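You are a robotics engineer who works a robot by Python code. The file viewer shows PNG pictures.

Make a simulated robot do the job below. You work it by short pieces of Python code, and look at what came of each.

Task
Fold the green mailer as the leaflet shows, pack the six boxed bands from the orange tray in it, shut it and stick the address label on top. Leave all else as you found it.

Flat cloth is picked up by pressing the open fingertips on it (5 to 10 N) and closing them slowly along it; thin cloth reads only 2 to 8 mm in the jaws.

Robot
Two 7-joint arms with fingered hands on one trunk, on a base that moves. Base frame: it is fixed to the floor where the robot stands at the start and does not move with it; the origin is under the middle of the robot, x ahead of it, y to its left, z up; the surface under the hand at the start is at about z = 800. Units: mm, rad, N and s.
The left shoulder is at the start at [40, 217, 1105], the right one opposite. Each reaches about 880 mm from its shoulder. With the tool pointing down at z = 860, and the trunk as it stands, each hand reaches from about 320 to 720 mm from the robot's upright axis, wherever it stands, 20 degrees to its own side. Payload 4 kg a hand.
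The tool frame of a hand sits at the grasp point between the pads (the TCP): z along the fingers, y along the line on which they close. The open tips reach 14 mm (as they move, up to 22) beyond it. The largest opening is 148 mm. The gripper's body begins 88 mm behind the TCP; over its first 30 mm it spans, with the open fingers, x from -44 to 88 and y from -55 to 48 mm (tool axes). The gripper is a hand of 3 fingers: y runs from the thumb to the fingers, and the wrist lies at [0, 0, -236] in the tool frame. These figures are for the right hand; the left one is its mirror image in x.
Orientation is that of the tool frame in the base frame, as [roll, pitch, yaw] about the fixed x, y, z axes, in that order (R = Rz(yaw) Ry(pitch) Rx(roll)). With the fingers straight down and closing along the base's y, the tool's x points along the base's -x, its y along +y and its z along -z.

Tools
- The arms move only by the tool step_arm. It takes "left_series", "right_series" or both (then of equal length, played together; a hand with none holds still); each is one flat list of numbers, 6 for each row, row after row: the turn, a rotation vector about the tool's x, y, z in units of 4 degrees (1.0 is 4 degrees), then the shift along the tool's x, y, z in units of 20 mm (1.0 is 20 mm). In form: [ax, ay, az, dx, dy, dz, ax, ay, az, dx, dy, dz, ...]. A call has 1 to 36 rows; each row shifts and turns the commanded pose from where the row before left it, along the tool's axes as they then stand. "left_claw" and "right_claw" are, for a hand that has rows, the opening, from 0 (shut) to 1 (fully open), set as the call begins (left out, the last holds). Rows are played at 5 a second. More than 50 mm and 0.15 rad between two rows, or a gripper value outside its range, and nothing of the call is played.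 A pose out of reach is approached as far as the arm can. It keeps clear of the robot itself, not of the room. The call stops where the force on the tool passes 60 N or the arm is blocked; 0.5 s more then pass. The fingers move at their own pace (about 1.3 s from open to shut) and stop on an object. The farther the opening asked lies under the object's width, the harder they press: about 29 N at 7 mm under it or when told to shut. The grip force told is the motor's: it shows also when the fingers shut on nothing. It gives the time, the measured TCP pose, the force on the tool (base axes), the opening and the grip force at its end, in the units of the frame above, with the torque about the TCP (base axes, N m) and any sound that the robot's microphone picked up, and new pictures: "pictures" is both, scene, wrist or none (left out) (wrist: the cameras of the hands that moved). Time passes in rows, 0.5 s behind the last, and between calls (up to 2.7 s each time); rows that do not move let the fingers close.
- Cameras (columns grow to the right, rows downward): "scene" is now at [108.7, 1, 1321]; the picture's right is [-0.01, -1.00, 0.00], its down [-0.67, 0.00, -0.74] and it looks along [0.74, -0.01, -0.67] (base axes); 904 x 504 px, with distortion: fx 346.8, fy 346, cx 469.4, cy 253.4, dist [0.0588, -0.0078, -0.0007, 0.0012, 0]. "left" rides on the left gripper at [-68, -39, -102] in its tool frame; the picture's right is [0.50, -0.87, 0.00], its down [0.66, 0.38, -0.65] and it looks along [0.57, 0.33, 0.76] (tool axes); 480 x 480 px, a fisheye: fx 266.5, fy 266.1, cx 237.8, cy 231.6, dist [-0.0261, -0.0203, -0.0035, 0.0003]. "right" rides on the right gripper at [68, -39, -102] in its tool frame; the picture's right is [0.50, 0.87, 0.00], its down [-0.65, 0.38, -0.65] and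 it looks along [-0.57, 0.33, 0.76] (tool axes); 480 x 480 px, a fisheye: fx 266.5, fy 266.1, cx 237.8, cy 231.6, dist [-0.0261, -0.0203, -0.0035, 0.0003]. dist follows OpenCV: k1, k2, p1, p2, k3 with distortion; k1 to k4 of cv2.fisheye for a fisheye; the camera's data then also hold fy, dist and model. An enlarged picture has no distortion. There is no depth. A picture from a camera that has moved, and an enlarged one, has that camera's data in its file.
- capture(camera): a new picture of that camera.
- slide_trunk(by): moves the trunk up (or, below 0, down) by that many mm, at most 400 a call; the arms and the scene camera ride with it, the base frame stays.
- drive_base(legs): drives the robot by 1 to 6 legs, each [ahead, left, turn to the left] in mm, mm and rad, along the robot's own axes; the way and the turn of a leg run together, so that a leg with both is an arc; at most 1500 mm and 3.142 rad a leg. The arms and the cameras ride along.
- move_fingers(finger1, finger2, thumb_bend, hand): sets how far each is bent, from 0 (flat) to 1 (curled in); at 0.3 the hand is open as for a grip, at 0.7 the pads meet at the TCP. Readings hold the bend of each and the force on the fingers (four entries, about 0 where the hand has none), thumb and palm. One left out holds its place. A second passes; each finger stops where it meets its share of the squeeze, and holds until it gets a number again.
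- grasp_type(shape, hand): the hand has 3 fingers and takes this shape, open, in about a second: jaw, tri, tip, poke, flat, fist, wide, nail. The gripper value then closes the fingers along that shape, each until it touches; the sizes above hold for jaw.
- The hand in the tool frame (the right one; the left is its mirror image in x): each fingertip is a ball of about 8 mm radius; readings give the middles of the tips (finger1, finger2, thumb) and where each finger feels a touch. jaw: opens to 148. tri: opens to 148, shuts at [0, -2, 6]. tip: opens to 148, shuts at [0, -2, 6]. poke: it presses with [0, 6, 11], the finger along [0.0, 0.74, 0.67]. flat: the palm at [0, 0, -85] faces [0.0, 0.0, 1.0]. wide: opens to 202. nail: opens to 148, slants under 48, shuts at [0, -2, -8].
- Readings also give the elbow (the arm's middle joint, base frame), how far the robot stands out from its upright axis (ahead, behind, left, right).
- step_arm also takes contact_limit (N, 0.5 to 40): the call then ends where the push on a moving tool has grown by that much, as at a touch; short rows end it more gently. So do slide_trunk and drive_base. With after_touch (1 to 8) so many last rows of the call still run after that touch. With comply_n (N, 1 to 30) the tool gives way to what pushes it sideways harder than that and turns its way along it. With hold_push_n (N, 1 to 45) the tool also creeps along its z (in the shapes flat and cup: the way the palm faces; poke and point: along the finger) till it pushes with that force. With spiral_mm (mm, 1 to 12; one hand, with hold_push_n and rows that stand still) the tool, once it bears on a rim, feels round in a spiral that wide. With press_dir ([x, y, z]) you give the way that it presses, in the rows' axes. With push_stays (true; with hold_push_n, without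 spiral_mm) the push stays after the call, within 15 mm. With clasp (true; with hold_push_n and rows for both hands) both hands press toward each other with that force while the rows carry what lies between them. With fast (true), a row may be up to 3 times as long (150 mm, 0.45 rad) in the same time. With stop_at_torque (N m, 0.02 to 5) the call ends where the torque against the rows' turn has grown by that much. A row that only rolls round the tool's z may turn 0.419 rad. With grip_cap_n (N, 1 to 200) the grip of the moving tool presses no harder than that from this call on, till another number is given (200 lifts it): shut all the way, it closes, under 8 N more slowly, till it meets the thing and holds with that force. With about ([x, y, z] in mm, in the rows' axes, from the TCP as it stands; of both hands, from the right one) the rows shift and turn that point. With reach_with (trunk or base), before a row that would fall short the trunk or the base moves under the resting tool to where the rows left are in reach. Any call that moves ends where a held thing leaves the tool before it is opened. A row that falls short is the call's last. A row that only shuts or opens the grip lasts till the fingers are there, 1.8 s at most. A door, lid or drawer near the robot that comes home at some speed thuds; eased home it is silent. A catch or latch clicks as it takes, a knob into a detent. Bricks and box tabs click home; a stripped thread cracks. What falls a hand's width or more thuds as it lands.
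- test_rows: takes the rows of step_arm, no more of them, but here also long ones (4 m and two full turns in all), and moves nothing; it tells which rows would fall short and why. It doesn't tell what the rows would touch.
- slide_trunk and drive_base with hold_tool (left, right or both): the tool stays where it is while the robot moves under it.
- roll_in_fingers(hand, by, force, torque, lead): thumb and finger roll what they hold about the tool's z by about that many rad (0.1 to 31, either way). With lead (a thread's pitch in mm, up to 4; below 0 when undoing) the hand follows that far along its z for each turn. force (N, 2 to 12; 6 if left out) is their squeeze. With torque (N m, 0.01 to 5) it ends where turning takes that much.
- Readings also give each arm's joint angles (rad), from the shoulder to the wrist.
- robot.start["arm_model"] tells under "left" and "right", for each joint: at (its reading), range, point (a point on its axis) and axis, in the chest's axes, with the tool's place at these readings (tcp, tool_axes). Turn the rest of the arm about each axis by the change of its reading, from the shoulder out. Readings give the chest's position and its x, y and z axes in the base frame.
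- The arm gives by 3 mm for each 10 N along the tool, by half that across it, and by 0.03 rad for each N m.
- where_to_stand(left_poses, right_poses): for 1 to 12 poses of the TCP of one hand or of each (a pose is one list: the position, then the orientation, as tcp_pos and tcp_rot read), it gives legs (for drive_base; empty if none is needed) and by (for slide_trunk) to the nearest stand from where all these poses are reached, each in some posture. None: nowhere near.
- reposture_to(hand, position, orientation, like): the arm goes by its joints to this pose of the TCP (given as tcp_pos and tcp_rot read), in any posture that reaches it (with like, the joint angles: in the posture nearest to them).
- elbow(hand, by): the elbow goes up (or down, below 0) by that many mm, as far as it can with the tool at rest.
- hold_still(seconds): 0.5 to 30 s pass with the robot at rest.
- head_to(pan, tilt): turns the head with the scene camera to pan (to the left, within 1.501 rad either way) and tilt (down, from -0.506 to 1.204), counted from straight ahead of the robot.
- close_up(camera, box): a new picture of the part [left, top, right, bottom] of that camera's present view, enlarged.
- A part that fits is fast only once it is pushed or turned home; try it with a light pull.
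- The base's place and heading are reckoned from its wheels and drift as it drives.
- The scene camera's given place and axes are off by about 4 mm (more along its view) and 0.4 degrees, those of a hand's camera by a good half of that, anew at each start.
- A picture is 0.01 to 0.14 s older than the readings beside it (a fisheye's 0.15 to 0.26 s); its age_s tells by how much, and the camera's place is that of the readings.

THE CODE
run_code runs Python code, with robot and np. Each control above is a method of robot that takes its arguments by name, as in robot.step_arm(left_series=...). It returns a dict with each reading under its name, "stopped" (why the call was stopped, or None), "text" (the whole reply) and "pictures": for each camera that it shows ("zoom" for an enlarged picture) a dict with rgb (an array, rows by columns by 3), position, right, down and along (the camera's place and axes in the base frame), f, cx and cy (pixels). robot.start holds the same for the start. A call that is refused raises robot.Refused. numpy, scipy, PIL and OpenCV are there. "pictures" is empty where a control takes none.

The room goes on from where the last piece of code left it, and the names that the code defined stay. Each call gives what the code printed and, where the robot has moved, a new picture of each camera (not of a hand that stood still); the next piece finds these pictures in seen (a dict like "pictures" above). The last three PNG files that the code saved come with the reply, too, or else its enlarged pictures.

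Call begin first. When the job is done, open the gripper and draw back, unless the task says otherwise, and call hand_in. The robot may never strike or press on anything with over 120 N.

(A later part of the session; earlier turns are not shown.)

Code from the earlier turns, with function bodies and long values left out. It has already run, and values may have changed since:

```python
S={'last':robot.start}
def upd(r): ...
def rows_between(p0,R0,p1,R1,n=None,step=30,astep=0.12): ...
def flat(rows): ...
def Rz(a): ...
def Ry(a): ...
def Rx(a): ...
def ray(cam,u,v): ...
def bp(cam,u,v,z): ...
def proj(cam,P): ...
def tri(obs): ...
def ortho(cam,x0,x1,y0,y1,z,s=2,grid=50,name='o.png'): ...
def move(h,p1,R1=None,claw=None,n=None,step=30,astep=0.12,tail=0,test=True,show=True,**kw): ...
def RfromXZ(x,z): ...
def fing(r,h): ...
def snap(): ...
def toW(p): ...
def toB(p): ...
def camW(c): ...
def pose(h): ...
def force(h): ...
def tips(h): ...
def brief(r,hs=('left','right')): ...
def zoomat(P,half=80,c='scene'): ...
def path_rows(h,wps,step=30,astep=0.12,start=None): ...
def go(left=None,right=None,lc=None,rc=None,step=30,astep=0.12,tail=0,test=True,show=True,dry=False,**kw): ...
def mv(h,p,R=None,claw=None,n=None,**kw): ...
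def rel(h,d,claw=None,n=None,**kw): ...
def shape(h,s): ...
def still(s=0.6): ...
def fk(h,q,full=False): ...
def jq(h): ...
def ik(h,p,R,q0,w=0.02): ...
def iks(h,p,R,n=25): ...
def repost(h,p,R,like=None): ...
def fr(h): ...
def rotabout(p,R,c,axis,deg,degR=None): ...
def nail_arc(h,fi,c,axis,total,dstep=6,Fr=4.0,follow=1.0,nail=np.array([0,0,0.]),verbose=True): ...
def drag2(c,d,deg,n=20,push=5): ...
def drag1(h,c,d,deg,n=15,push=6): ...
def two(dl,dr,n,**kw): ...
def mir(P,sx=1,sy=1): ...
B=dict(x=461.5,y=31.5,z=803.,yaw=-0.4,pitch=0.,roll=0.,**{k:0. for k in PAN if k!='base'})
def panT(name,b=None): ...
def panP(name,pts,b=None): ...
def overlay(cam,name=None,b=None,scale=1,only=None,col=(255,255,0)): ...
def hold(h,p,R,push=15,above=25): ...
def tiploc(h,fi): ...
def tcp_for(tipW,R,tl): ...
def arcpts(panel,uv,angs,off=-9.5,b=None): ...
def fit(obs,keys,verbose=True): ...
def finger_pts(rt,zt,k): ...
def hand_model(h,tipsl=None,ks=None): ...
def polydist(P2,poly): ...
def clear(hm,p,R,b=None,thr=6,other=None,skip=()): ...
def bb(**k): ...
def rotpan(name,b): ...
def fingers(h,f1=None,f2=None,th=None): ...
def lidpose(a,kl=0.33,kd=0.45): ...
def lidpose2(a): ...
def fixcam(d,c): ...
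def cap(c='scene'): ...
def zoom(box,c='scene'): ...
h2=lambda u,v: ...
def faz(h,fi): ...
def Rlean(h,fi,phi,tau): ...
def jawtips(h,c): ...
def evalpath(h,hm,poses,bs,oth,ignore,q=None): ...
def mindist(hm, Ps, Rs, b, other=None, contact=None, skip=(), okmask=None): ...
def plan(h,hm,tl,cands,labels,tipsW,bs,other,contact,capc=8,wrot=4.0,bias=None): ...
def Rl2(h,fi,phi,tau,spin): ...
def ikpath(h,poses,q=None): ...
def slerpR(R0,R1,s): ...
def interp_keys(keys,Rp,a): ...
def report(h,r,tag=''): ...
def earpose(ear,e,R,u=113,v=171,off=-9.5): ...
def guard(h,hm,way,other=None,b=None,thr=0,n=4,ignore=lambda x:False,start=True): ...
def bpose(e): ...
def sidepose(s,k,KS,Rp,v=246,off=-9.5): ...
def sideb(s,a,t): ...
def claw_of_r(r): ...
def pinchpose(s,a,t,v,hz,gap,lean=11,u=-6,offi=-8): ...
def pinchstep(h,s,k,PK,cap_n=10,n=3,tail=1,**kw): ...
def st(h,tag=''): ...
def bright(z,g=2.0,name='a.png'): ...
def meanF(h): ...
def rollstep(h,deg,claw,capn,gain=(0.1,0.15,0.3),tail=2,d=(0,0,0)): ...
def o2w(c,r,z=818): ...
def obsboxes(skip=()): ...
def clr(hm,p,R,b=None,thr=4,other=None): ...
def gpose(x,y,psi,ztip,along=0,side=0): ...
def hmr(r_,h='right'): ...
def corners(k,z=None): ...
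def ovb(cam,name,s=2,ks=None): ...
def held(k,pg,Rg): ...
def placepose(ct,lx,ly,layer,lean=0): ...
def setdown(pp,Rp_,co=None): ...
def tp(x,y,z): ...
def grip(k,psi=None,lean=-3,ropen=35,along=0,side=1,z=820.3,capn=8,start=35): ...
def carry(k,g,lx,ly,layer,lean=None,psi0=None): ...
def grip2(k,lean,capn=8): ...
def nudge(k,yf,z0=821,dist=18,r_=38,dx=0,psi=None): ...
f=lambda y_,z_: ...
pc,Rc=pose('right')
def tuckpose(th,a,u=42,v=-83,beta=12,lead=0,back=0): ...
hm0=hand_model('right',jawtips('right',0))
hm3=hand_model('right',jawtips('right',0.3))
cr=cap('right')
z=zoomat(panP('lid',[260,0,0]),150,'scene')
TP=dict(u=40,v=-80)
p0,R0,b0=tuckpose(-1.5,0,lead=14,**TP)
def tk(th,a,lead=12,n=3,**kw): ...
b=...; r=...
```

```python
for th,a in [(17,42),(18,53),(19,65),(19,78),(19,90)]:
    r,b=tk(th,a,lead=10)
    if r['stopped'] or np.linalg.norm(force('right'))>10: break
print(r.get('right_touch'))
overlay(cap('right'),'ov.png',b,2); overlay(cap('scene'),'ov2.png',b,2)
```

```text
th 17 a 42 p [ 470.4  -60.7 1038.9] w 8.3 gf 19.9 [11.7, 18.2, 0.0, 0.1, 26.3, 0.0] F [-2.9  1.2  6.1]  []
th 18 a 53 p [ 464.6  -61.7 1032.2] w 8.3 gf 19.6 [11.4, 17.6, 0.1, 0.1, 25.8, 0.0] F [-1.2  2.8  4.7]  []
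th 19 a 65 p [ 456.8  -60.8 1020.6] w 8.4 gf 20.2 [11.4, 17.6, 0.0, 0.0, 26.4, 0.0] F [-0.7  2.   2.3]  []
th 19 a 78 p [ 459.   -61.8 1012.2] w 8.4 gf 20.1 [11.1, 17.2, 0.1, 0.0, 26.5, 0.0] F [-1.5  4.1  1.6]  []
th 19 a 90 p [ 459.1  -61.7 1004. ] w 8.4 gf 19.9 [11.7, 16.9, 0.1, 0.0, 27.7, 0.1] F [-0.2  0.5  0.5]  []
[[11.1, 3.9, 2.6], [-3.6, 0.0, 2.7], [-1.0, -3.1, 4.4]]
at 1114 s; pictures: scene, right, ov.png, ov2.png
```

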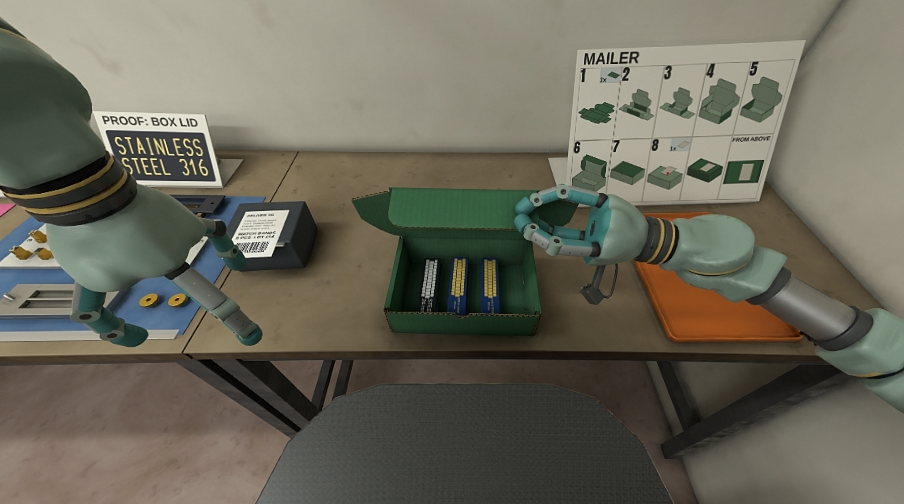

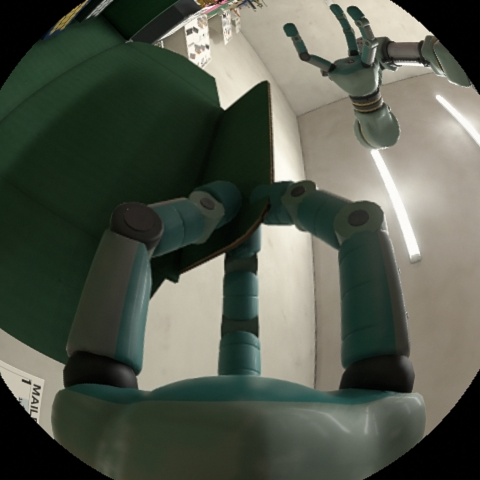

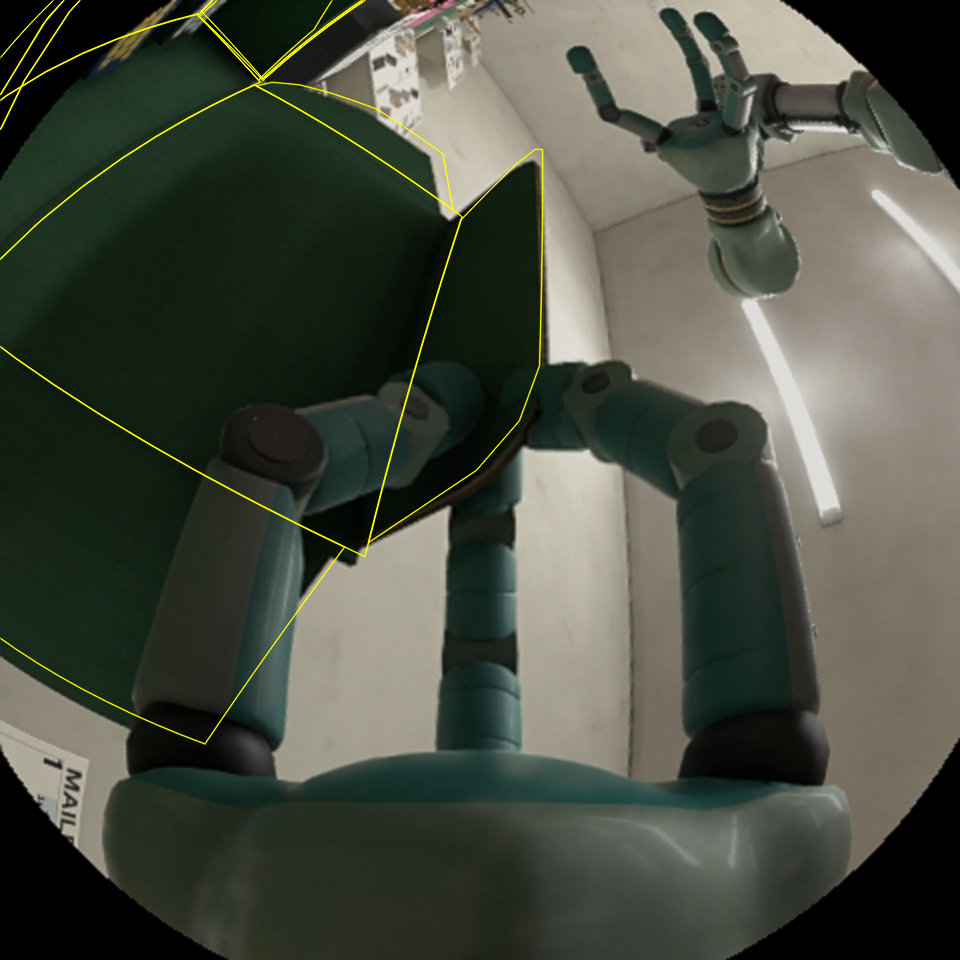

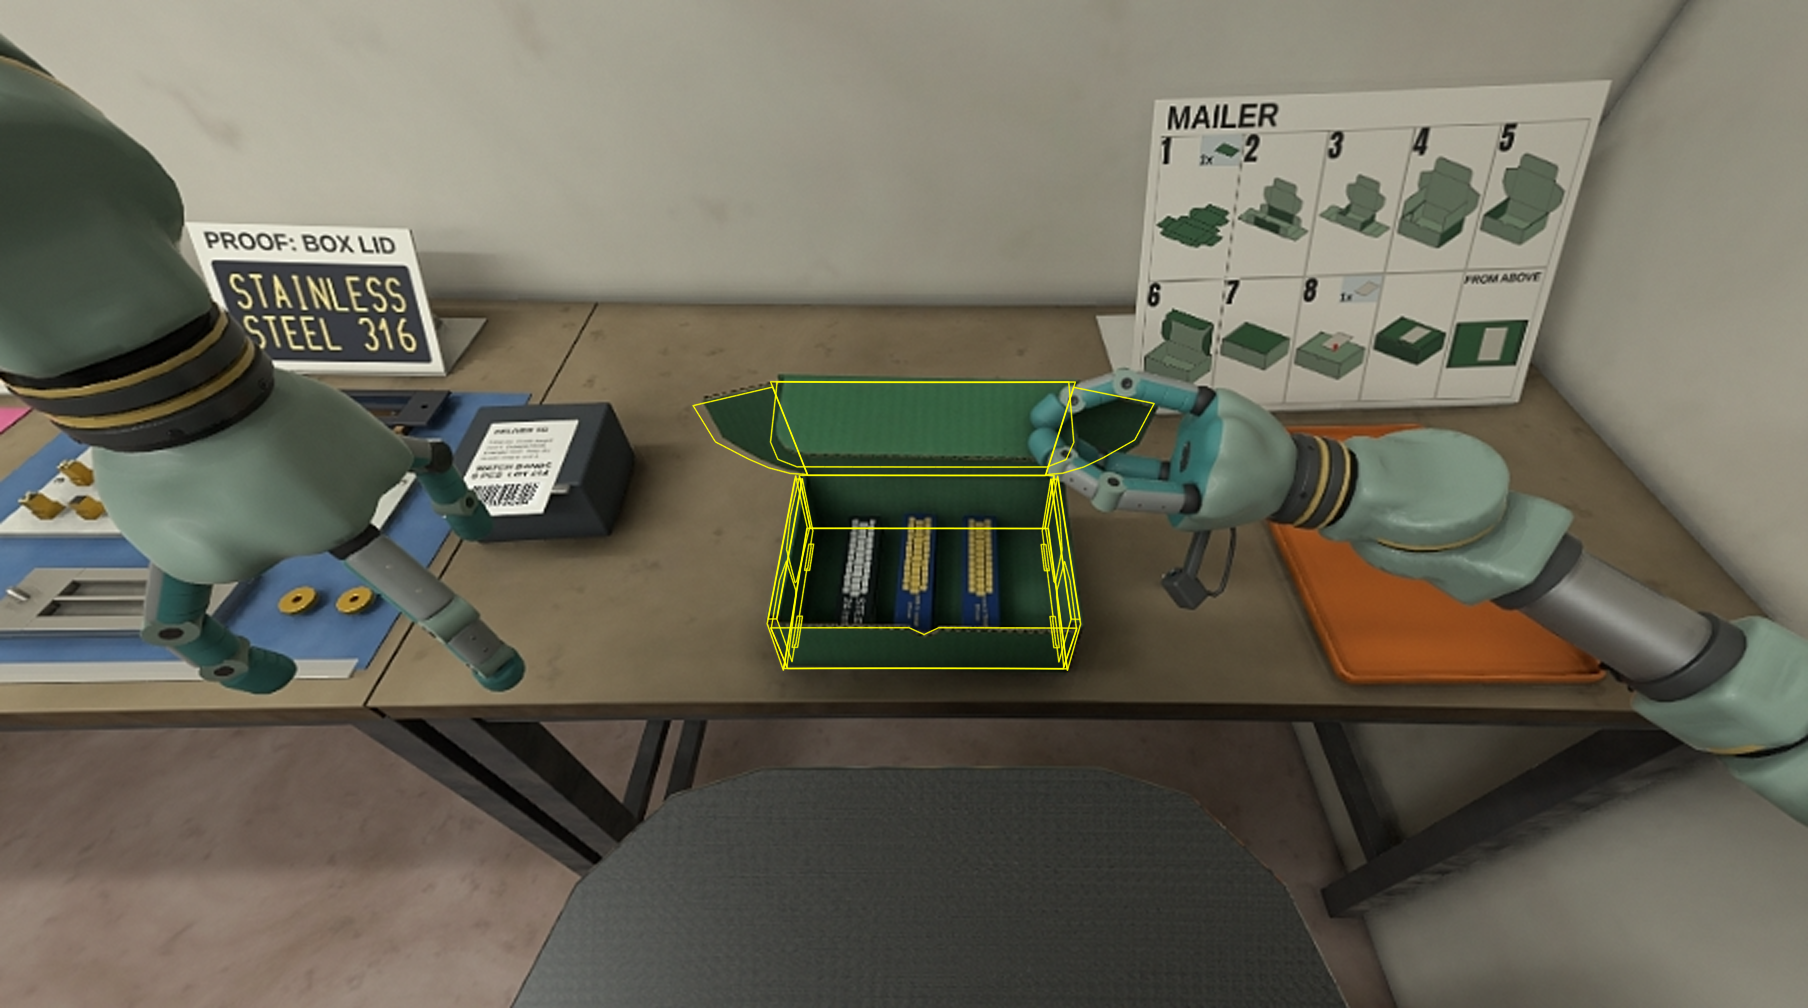

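```python
print([l for l in S['last']['text'].split('\n') if 'stands out' in l or 'elbow' in l])
for th,a in [(18,100),(17,110)]:
    r,b=tk(th,a,lead=10,n=2)
    print([l for l in r['text'].split('\n') if 'right_elbow' in l])
overlay(cap('right'),'ov.png',b,2)
still(2.5); st('right','held')
for th,a in [(13,97),(9,86),(6,78)]:
    r,b=tk(th,a,lead=6,n=2)
r=upd(robot.step_arm(right_series=[0]*6*4,right_claw=0.3,grip_cap_n=200)); st('right','open')
pc,Rc=pose('right')
r=go(right=[(pc-Rc[:,2]*35,Rc,4),(pc-Rc[:,2]*70,Rc)],tail=2,show=False); st('right','out')
overlay(cap('right'),'ov2.png',b,2); overlay(cap('scene'),'ov3.png',b,2)
```

```text
['left_elbow: [386.5, 497.5, 1156.7]', 'right_elbow: [259.0, -534.1, 947.8]', 'stands out: [472.0, 276.0, 603.0, 582.0]']
th 18 a 100 p [464.6 -61.4 998.8] w 8.4 gf 20.0 [12.1, 16.7, 0.0, 0.1, 28.1, 0.0] F [-0.8  0.1  0.5]  []
['right_elbow: [260.4, -519.7, 927.1]']
th 17 a 110 p [468.5 -61.5 992.9] w 8.4 gf 20.3 [12.9, 16.2, 0.1, 0.0, 29.8, 0.1] F [-0.2  0.4 -1.4]  []
['right_elbow: [265.3, -510.2, 914.5]']
held p [469.  -61.7 992.5] w 8.4 gf 20.4 [12.1, 16.5, 0.0, 0.0, 29.1, 0.0] F [-0.1 -0.4 -0.9]  []
Traceback (most recent call last):
  File "code154", line 8, in <module>
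    r,b=tk(th,a,lead=6,n=2)
        ~~^^^^^^^^^^^^^^^^^
  File "code152", line 3, in tk
    r=go(right=[(p,R,n)],tail=0,show=False,**kw); st('right','th %d a %d'%(th,a)); return r,b
  File "code11", line 50, in go
    r=upd(robot.step_arm(**a,**kw))
          ~~~~~~~~~~~~~~^^^^^^^^^^
Refused: row 1 steps farther than a row can; nothing moved
at 1118 s; pictures: scene, right, ov.png
```

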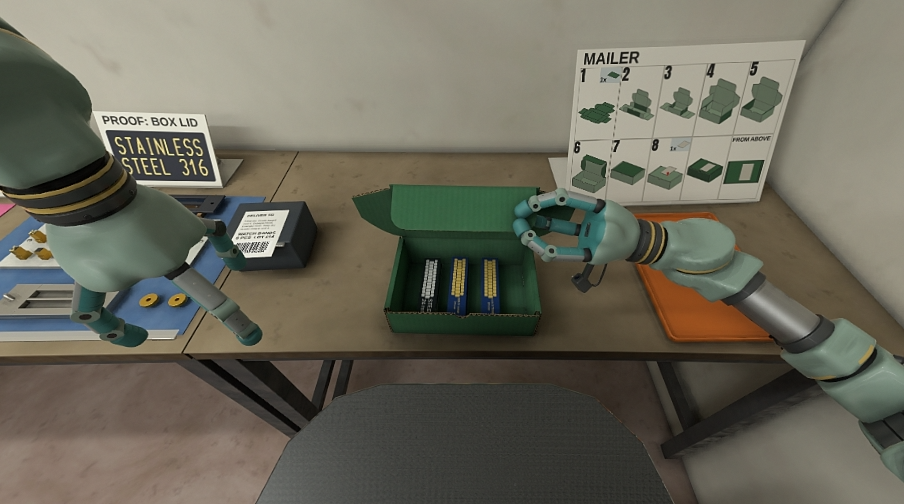

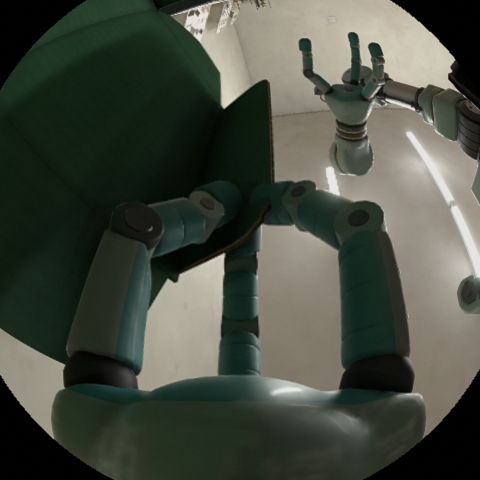

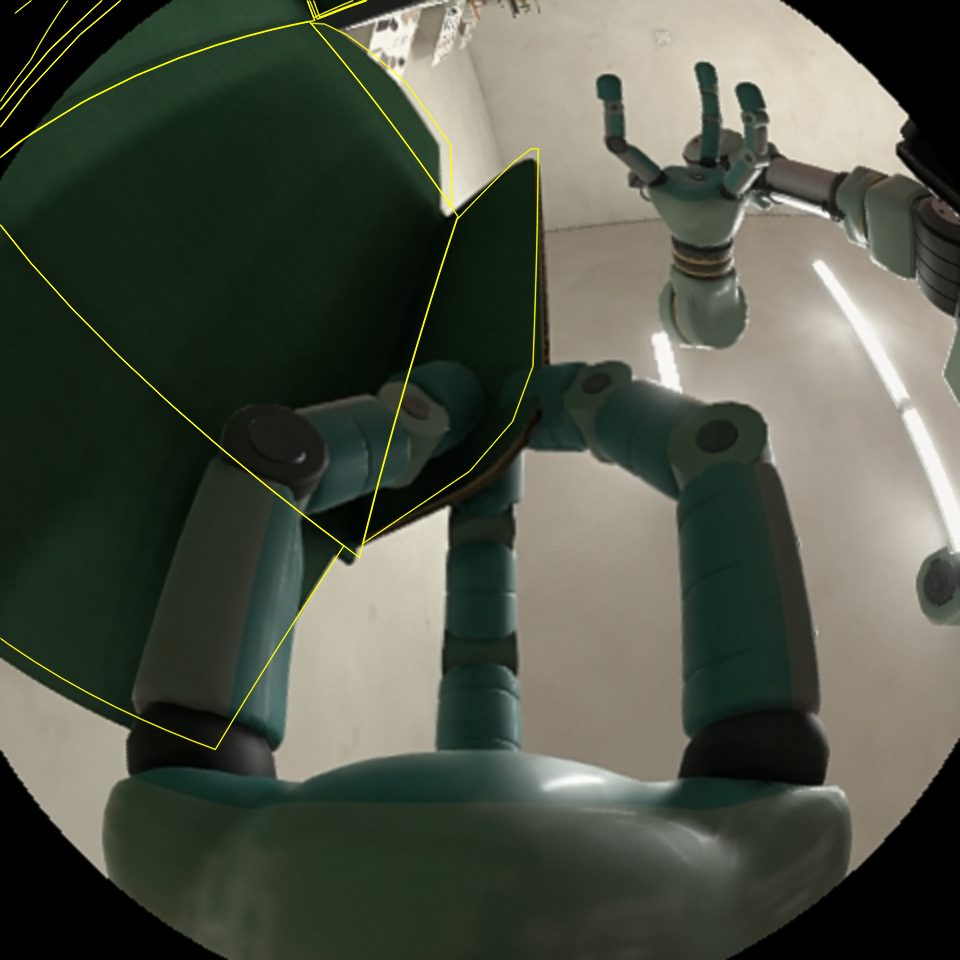

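```python
for th,a in [(13,98),(9,87),(6,79)]:
    r,b=tk(th,a,lead=8,n=3)
r=upd(robot.step_arm(right_series=[0]*6*4,right_claw=0.3,grip_cap_n=200)); st('right','open')
pc,Rc=pose('right')
r=go(right=[(pc-Rc[:,2]*35,Rc,4),(pc-Rc[:,2]*70,Rc)],tail=2,show=False); st('right','out')
overlay(cap('right'),'ov2.png',b,2); overlay(cap('scene'),'ov3.png',b,2)
```

```text
th 13 a 98 p [ 473.7  -60.7 1008.8] w 8.4 gf 19.9 [11.3, 16.3, 0.1, 0.0, 29.5, 0.1] F [ 0.9  0.4 -3. ]  []
th 9 a 87 p [ 482.4  -61.6 1017.4] w 8.3 gf 19.6 [10.4, 16.7, 0.1, 0.0, 28.7, 0.0] F [-0.1 -0.5 -1.2]  []
th 6 a 79 p [ 490.8  -62.  1028.9] w 8.3 gf 19.9 [10.3, 15.8, 0.0, 0.0, 29.4, 0.0] F [ 0.3  0.  -4.4]  []
open p [ 490.4  -61.7 1029. ] w 45.2 gf 0.0 [0.1, 0.0, 0.0, 0.0, 0.0, 0.0] F [-0.1  0.  -0.8]  []
out p [ 475.7 -130.5 1027.2] w 45.1 gf 0.1 [0.0, 0.0, 0.1, 0.0, 0.1, 0.0] F [-0.3 -0.6  0.3]  []
at 1126 s; pictures: scene, right, ov2.png, ov3.png
```

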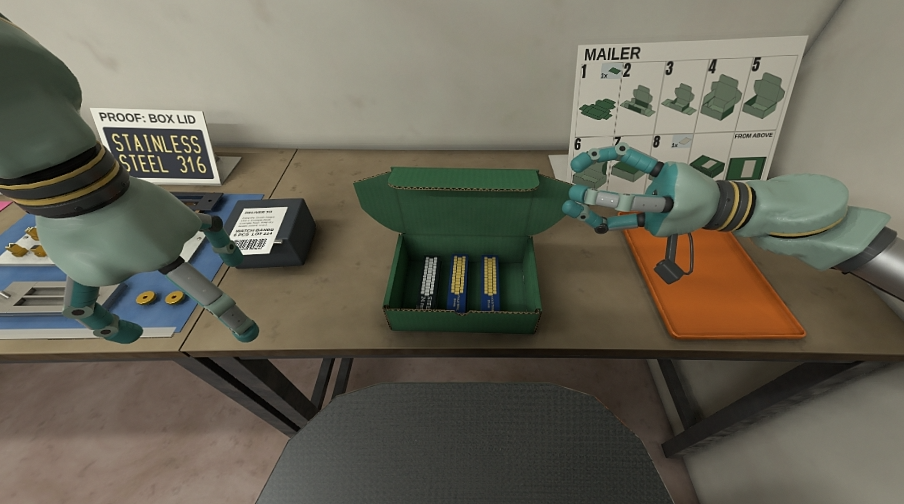

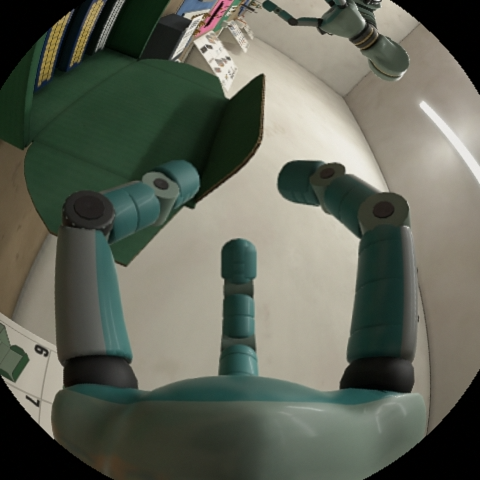

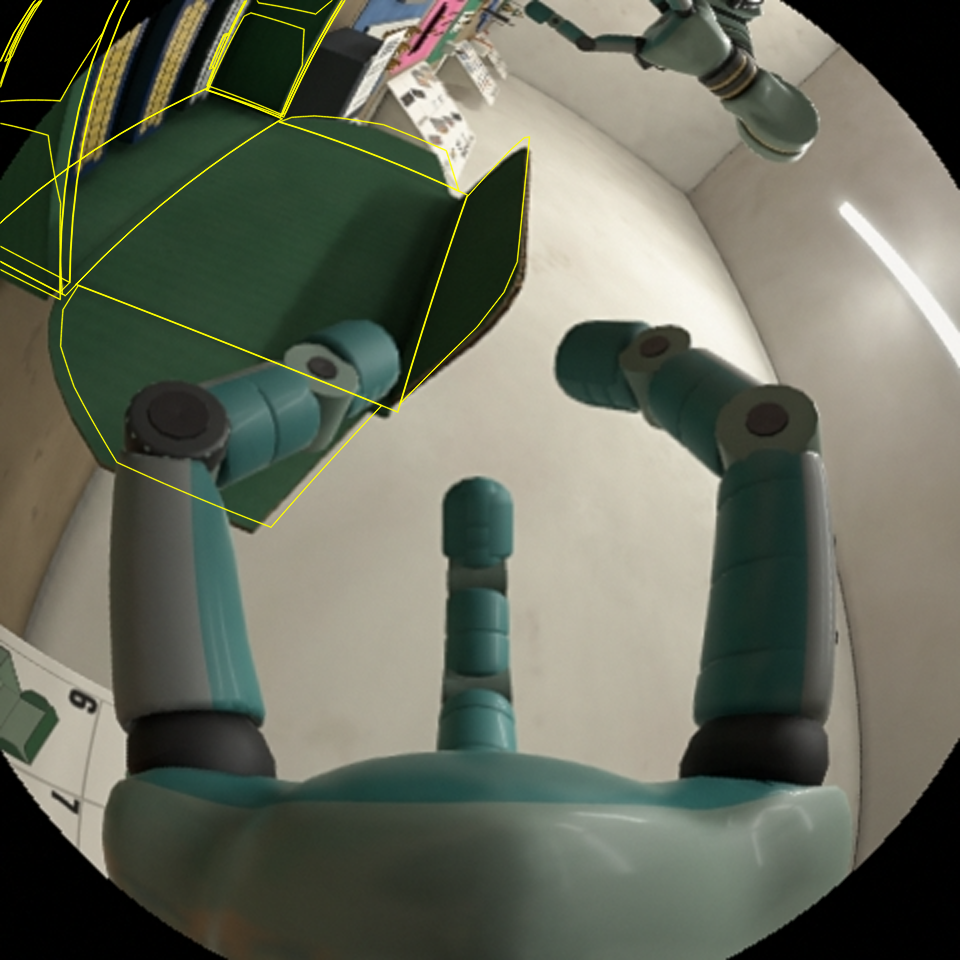

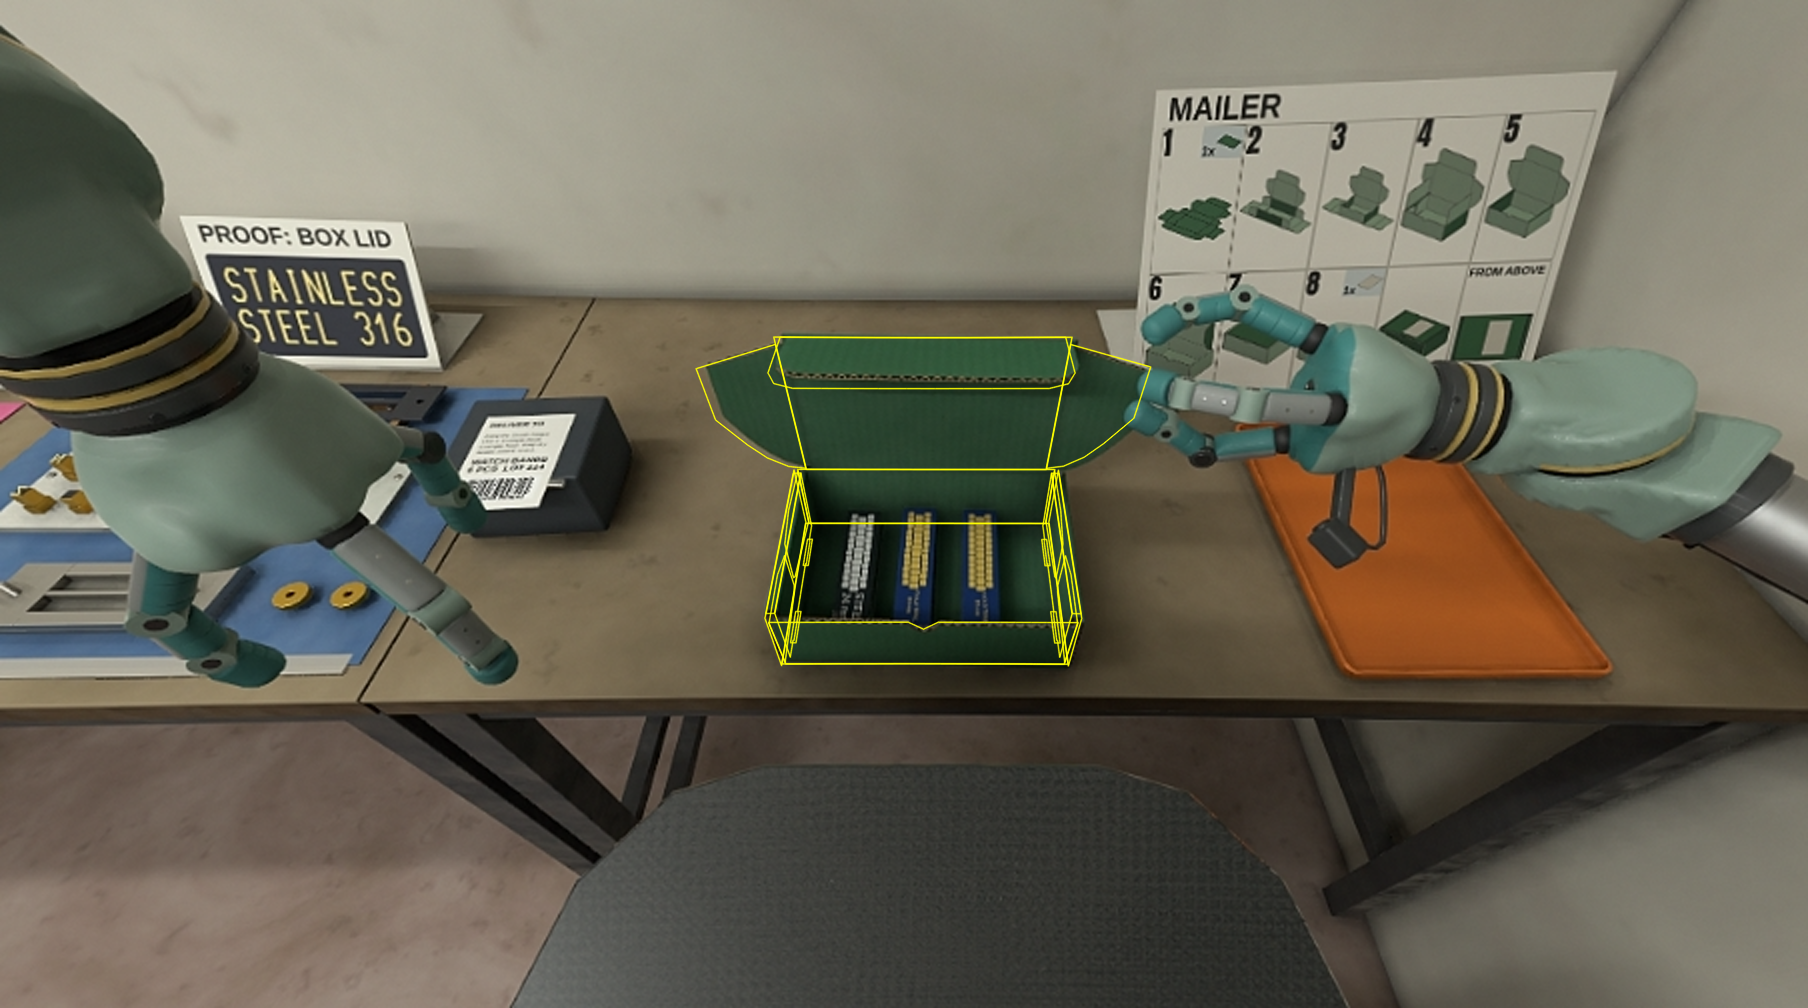

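```python
B.update(lid=5.5,tuck=76,yaw=-0.9,y=23.2,x=466.3)
z=zoomat(panP('base',[30,0,90]),150,'scene'); overlay(z,'ov.png',B,2)
def dustpose(s,th,a,h=232,d=48,beta=68,lag=0,thumb_in=True,back=0):
    sy=1 if s=='L' else -1
    b=bb(lid=th,**{'dust'+s:a}); Rk,t=panT('dust'+s,b)
    c=panP('dust'+s,[h,sy*(105.5+d),-1],b)
    Rk,_=panT('dust'+s,bb(lid=th,**{'dust'+s:a-lag}))
    yv=-Rk[:,2] if thumb_in else Rk[:,2]
    zv=-(np.cos(np.radians(beta))*Rk[:,0]+np.sin(np.radians(beta))*sy*Rk[:,1])
    R=np.stack([np.cross(yv,zv),yv,zv],1)
    return c-R@np.array([0,-1.5,5+back]),R,b
DK=[(0,-15),(20,0),(40,10),(60,15),(80,20),(95,25),(108,30)]
for ti in (True,False):
  for beta in (55,70):
    ps=[dustpose('R',5.5,a,lag=l,thumb_in=ti,beta=beta) for a,l in DK]
    print('thumb_in',ti,'beta',beta)
    for q7 in (-2.5,0,2.5):
        q=np.array(jq('right')); q[6]=q7
        print('  ',ikpath('right',[x[:2] for x in ps],q=q))
    for p,R,b in ps[::2]+ps[-2:-1]: print('     ',p.round(0),(p-236*R[:,2]).round(0),[c for c in clr(hm0,p,R,b,thr=8) if c[0]!='dustR'][:4])
```

```text
thumb_in True beta 55
   [(0.51, -2.5), (0.48, -2.2), (0.28, -1.7), (0.07, -1.2), (-1, -1.0), (-1, -0.3), (-1, 0.4)]
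   [(0.61, 1.2), (0.48, 1.3), (0.28, 1.8), (0.07, 2.6), (-1, 3.0), (-1, 3.0), (-1, 2.6)]
   [(0.01, 3.0), (0.01, 3.0), (0.01, 2.8), (0.01, 3.0), (-1, 3.0), (-1, 3.0), (-1, 2.6)]
      [ 535. -136.  963.] [ 473. -322. 1095.] []
      [ 503. -125.  961.] [ 395. -290. 1089.] []
      [485. -95. 959.] [ 307. -189. 1083.] []
      [486. -71. 959.] [ 287. -108. 1081.] []
      [484. -82. 959.] [ 292. -145. 1082.] []
thumb_in True beta 70
   [(0.18, -2.8), (0.39, -2.6), (0.3, -1.9), (0.06, -1.3), (-1, -1.6), (-1, -2.3), (-1, -2.6)]
   [(0.18, 2.5), (0.22, 2.5), (0.3, 2.6), (0.01, 3.0), (-1, 3.0), (-1, 3.0), (-1, 2.9)]
   [(0.01, 3.0), (0.01, 3.0), (0.01, 3.0), (0.01, 3.0), (-1, 3.0), (-1, 3.0), (-1, 2.9)]
      [ 535. -136.  962.] [ 469. -350. 1038.] []
      [ 503. -125.  960.] [ 384. -315. 1032.] []
      [484. -96. 958.] [ 286. -203. 1025.] []
      [485. -71. 958.] [ 262. -114. 1024.] []
      [483. -82. 958.] [ 269. -155. 1024.] []
thumb_in False beta 55
   [(0.01, -0.2), (0.01, -0.0), (0.01, -0.3), (0.06, 0.1), (-1, 0.4), (-1, 0.8), (-1, 1.2)]
   [(0.6, 0.7), (0.46, 0.9), (0.27, 1.4), (0.06, 2.0), (-1, 2.2), (-1, 2.9), (-1, 3.0)]
   [(0.6, 0.7), (0.46, 0.9), (0.27, 1.4), (0.06, 1.9), (-1, 2.1), (-1, 2.9), (-1, 3.0)]
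      [ 533. -135.  963.] [ 470. -321. 1094.] []
      [ 501. -123.  961.] [ 392. -289. 1089.] []
      [483. -93. 959.] [ 305. -187. 1083.] []
      [485. -68. 959.] [ 286. -105. 1081.] []
      [483. -79. 959.] [ 291. -142. 1082.] []
thumb_in False beta 70
   [(0.45, -0.4), (0.43, -0.3), (0.29, -0.2), (0.05, 0.1), (-1, 0.3), (-1, 0.5), (-1, 0.3)]
   [(0.64, 0.3), (0.5, 0.5), (0.29, 1.3), (0.05, 1.9), (-1, 1.5), (-1, 0.8), (-1, 0.5)]
   [(0.64, 0.4), (0.5, 0.6), (0.29, 1.2), (0.05, 1.7), (-1, 1.5), (-1, 0.8), (-1, 0.5)]
      [ 532. -136.  962.] [ 466. -349. 1038.] []
      [ 501. -124.  959.] [ 381. -314. 1032.] []
      [483. -93. 958.] [ 284. -201. 1025.] []
      [484. -68. 958.] [ 262. -111. 1024.] []
      [482. -80. 958.] [ 268. -152. 1024.] []
at 1126 s; pictures: ov.png
```

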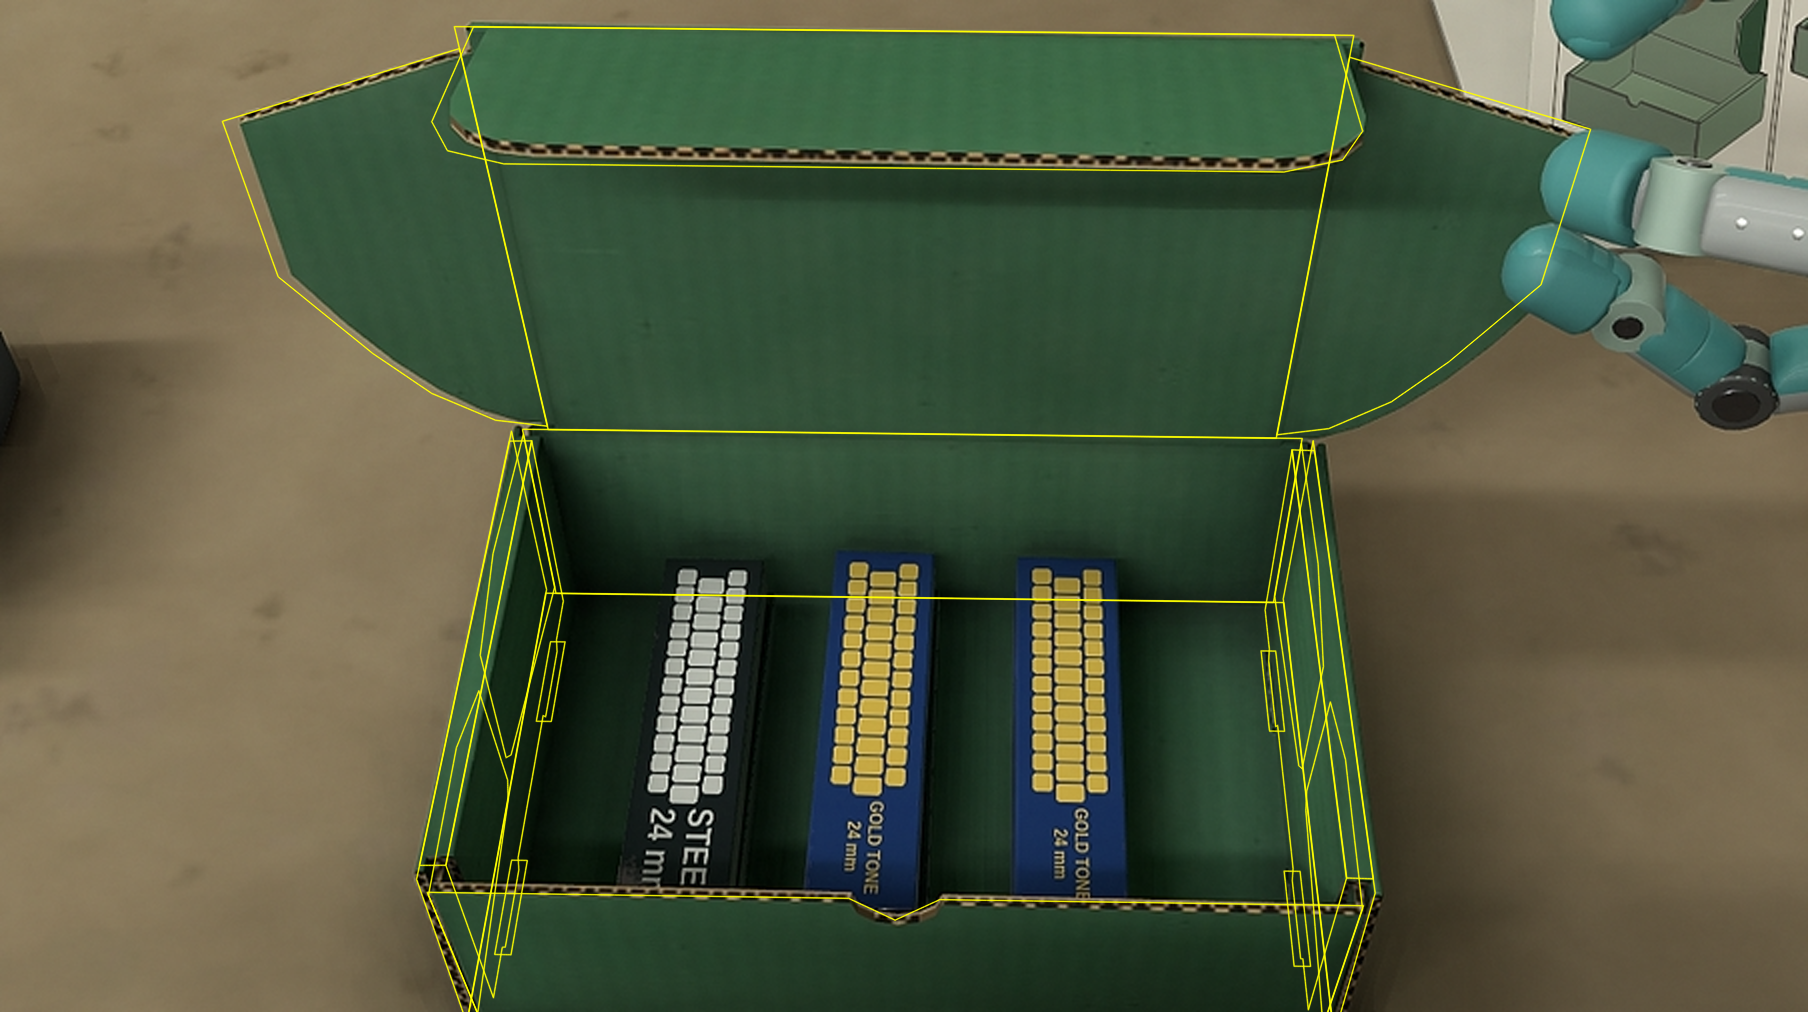

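```python
B.update(y=22.0,x=466.0,tuck=75.5)
pc,Rc=pose('right')
r=go(right=[(pc+[0,-70,0],Rc)],show=False)
r=upd(robot.drive_base(legs=[[-65,0,0]])); print(r['stopped'],[l for l in r['text'].split('\n') if 'stands out' in l or 'robot x' in l])
DP=dict(h=230,d=47,beta=65,thumb_in=False)
pR,RR,_=dustpose('R',5.5,0,lag=-8,**DP); pL,RL,_=dustpose('L',5.5,1,lag=-8,**DP)
paR=pR-RR[:,2]*65; paL=pL-RL[:,2]*65
print(paR,paL,pose('right')[0],pose('left')[0])
hm3L=hand_model('left',jawtips('left',0.3))
wayR=[(np.array([470,-225,1010.]),slerpR(pose('right')[1],RR,0.5)),(paR,RR)]
wayL=[(np.array([420,270,1020.]),slerpR(pose('left')[1],RL,0.5)),(paL+[0,0,10],RL),(paL,RL)]
guard('right',hm3,wayR,thr=10); guard('left',hand_model('left'),wayL[:1],thr=10); guard('left',hm3L,wayL,thr=10)
go(right=wayR,left=wayL,dry=True)
overlay(cap('scene'),'ov.png',B,2)
```

```text
None ['robot x, y, heading: [52.6, -5.8, -0.106]', 'stands out: [512.0, 276.0, 601.0, 632.0]']
[ 521.82 -194.02  986.93] [526.67 236.01 986.8 ] [ 412.67 -199.18 1026.9 ] [267.18 298.54 987.3 ]
every row is in reach
left fingertips at the last pose, as now bent (base frame): [[617.0, 169.0, 932.0], [611.0, 124.0, 1032.0], [709.0, 150.0, 989.0]]
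right fingertips at the last pose, as now bent (base frame): [[581.0, -278.0, 961.0], [583.0, -256.0, 1008.0], [626.0, -279.0, 988.0]]
at 1129 s; pictures: scene, right, left, ov.png
```

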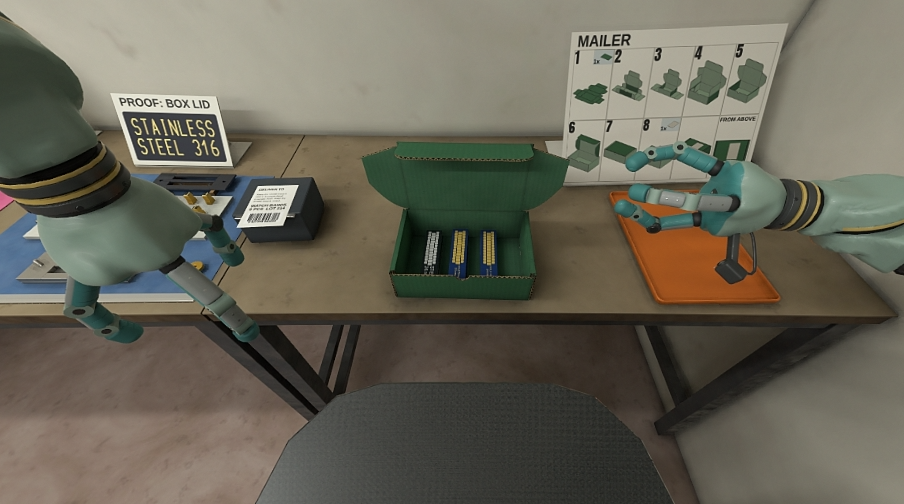

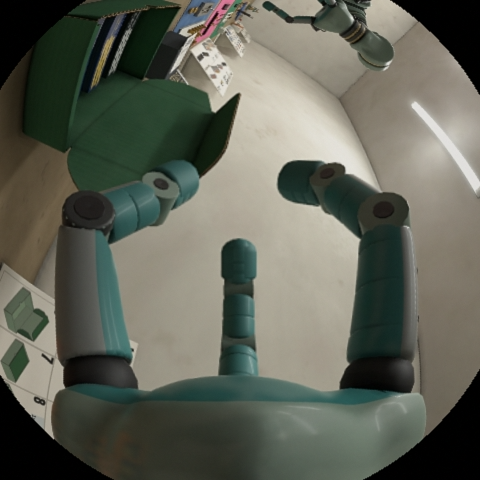

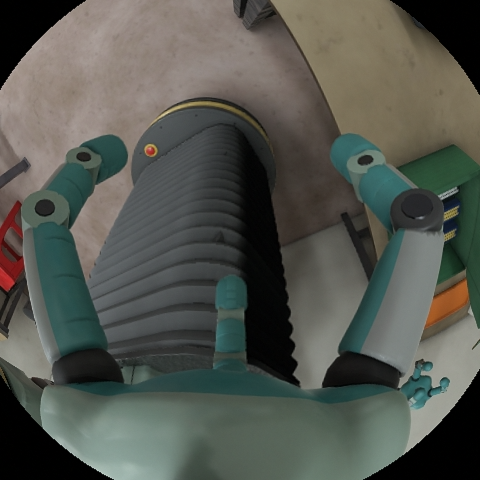

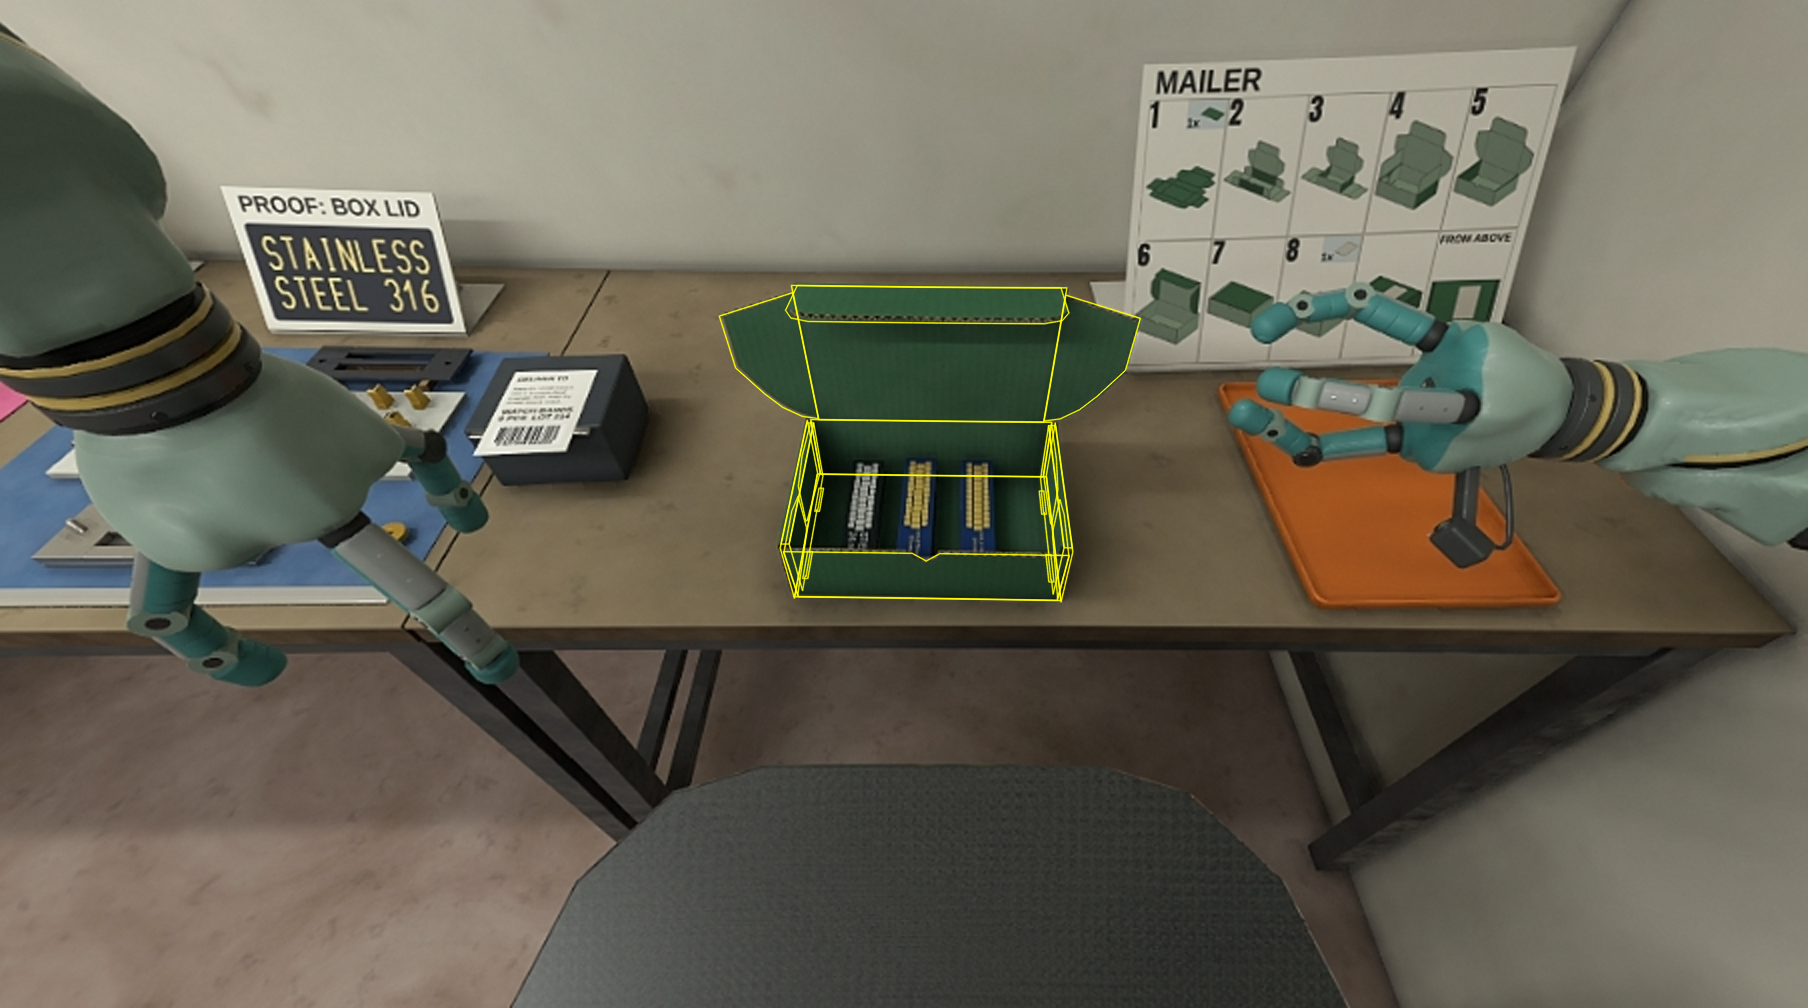

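```python
r=go(right=wayR,left=wayL,lc=0.3,rc=0.3,step=28,tail=3); print([l for l in r['text'].split('\n') if 'stands out' in l or 'elbow' in l], jq('right'), jq('left'))
DK=[(0,-8),(10,-5),(20,0),(30,5),(42,9),(55,12),(68,15),(80,17),(90,18),(98,18)]
def both(a,lag,th=5.5,n=2):
    pr,Rr,_=dustpose('R',th,a,lag=lag,**DP); pl,Rl,_=dustpose('L',th,a,lag=lag,**DP)
    return (pr,Rr,n),(pl,Rl,n)
W_=[both(a,l) for a,l in DK]
go(right=[w[0] for w in W_],left=[w[1] for w in W_],dry=True)
overlay(cap('right'),'ov.png',B,2); overlay(cap('left'),'ov2.png',B,2)
```

```text
t 1132.1 stopped: None
  L p [525.4 238.4 987.7] z [ 0.16 -0.9  -0.41] y [-0.99 -0.14 -0.07] F [ 0.4 -0.1  0.4] w 43.4 gf 0.0 ff [0.0, 0.0, 0.0, 0.1, 0.1, 0.0]
  R p [ 520.  -193.7  989.9] z [ 0.17  0.9  -0.41] y [-0.99  0.16 -0.07] F [ 0.5 -0.9  0.7] w 45.1 gf 0.1 ff [0.0, 0.0, 0.0, 0.0, 0.1, 0.1]
['left_elbow: [368.2, 462.1, 1033.6]', 'right_elbow: [257.5, -529.7, 1025.7]', 'stands out: [635.0, 276.0, 572.0, 573.0]'] [ 1.13  0.94 -0.9   1.46 -1.3   1.41  0.03] [ 1.18  0.94 -0.97  1.39 -1.26  1.44 -0.05]
every row is in reach
left fingertips at the last pose, as now bent (base frame): [[587.0, 27.0, 929.0], [604.0, 21.0, 978.0], [609.0, 67.0, 954.0]]
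right fingertips at the last pose, as now bent (base frame): [[567.0, -143.0, 928.0], [585.0, -141.0, 977.0], [578.0, -187.0, 953.0]]
at 1132 s; pictures: scene, right, left, ov.png, ov2.png
```

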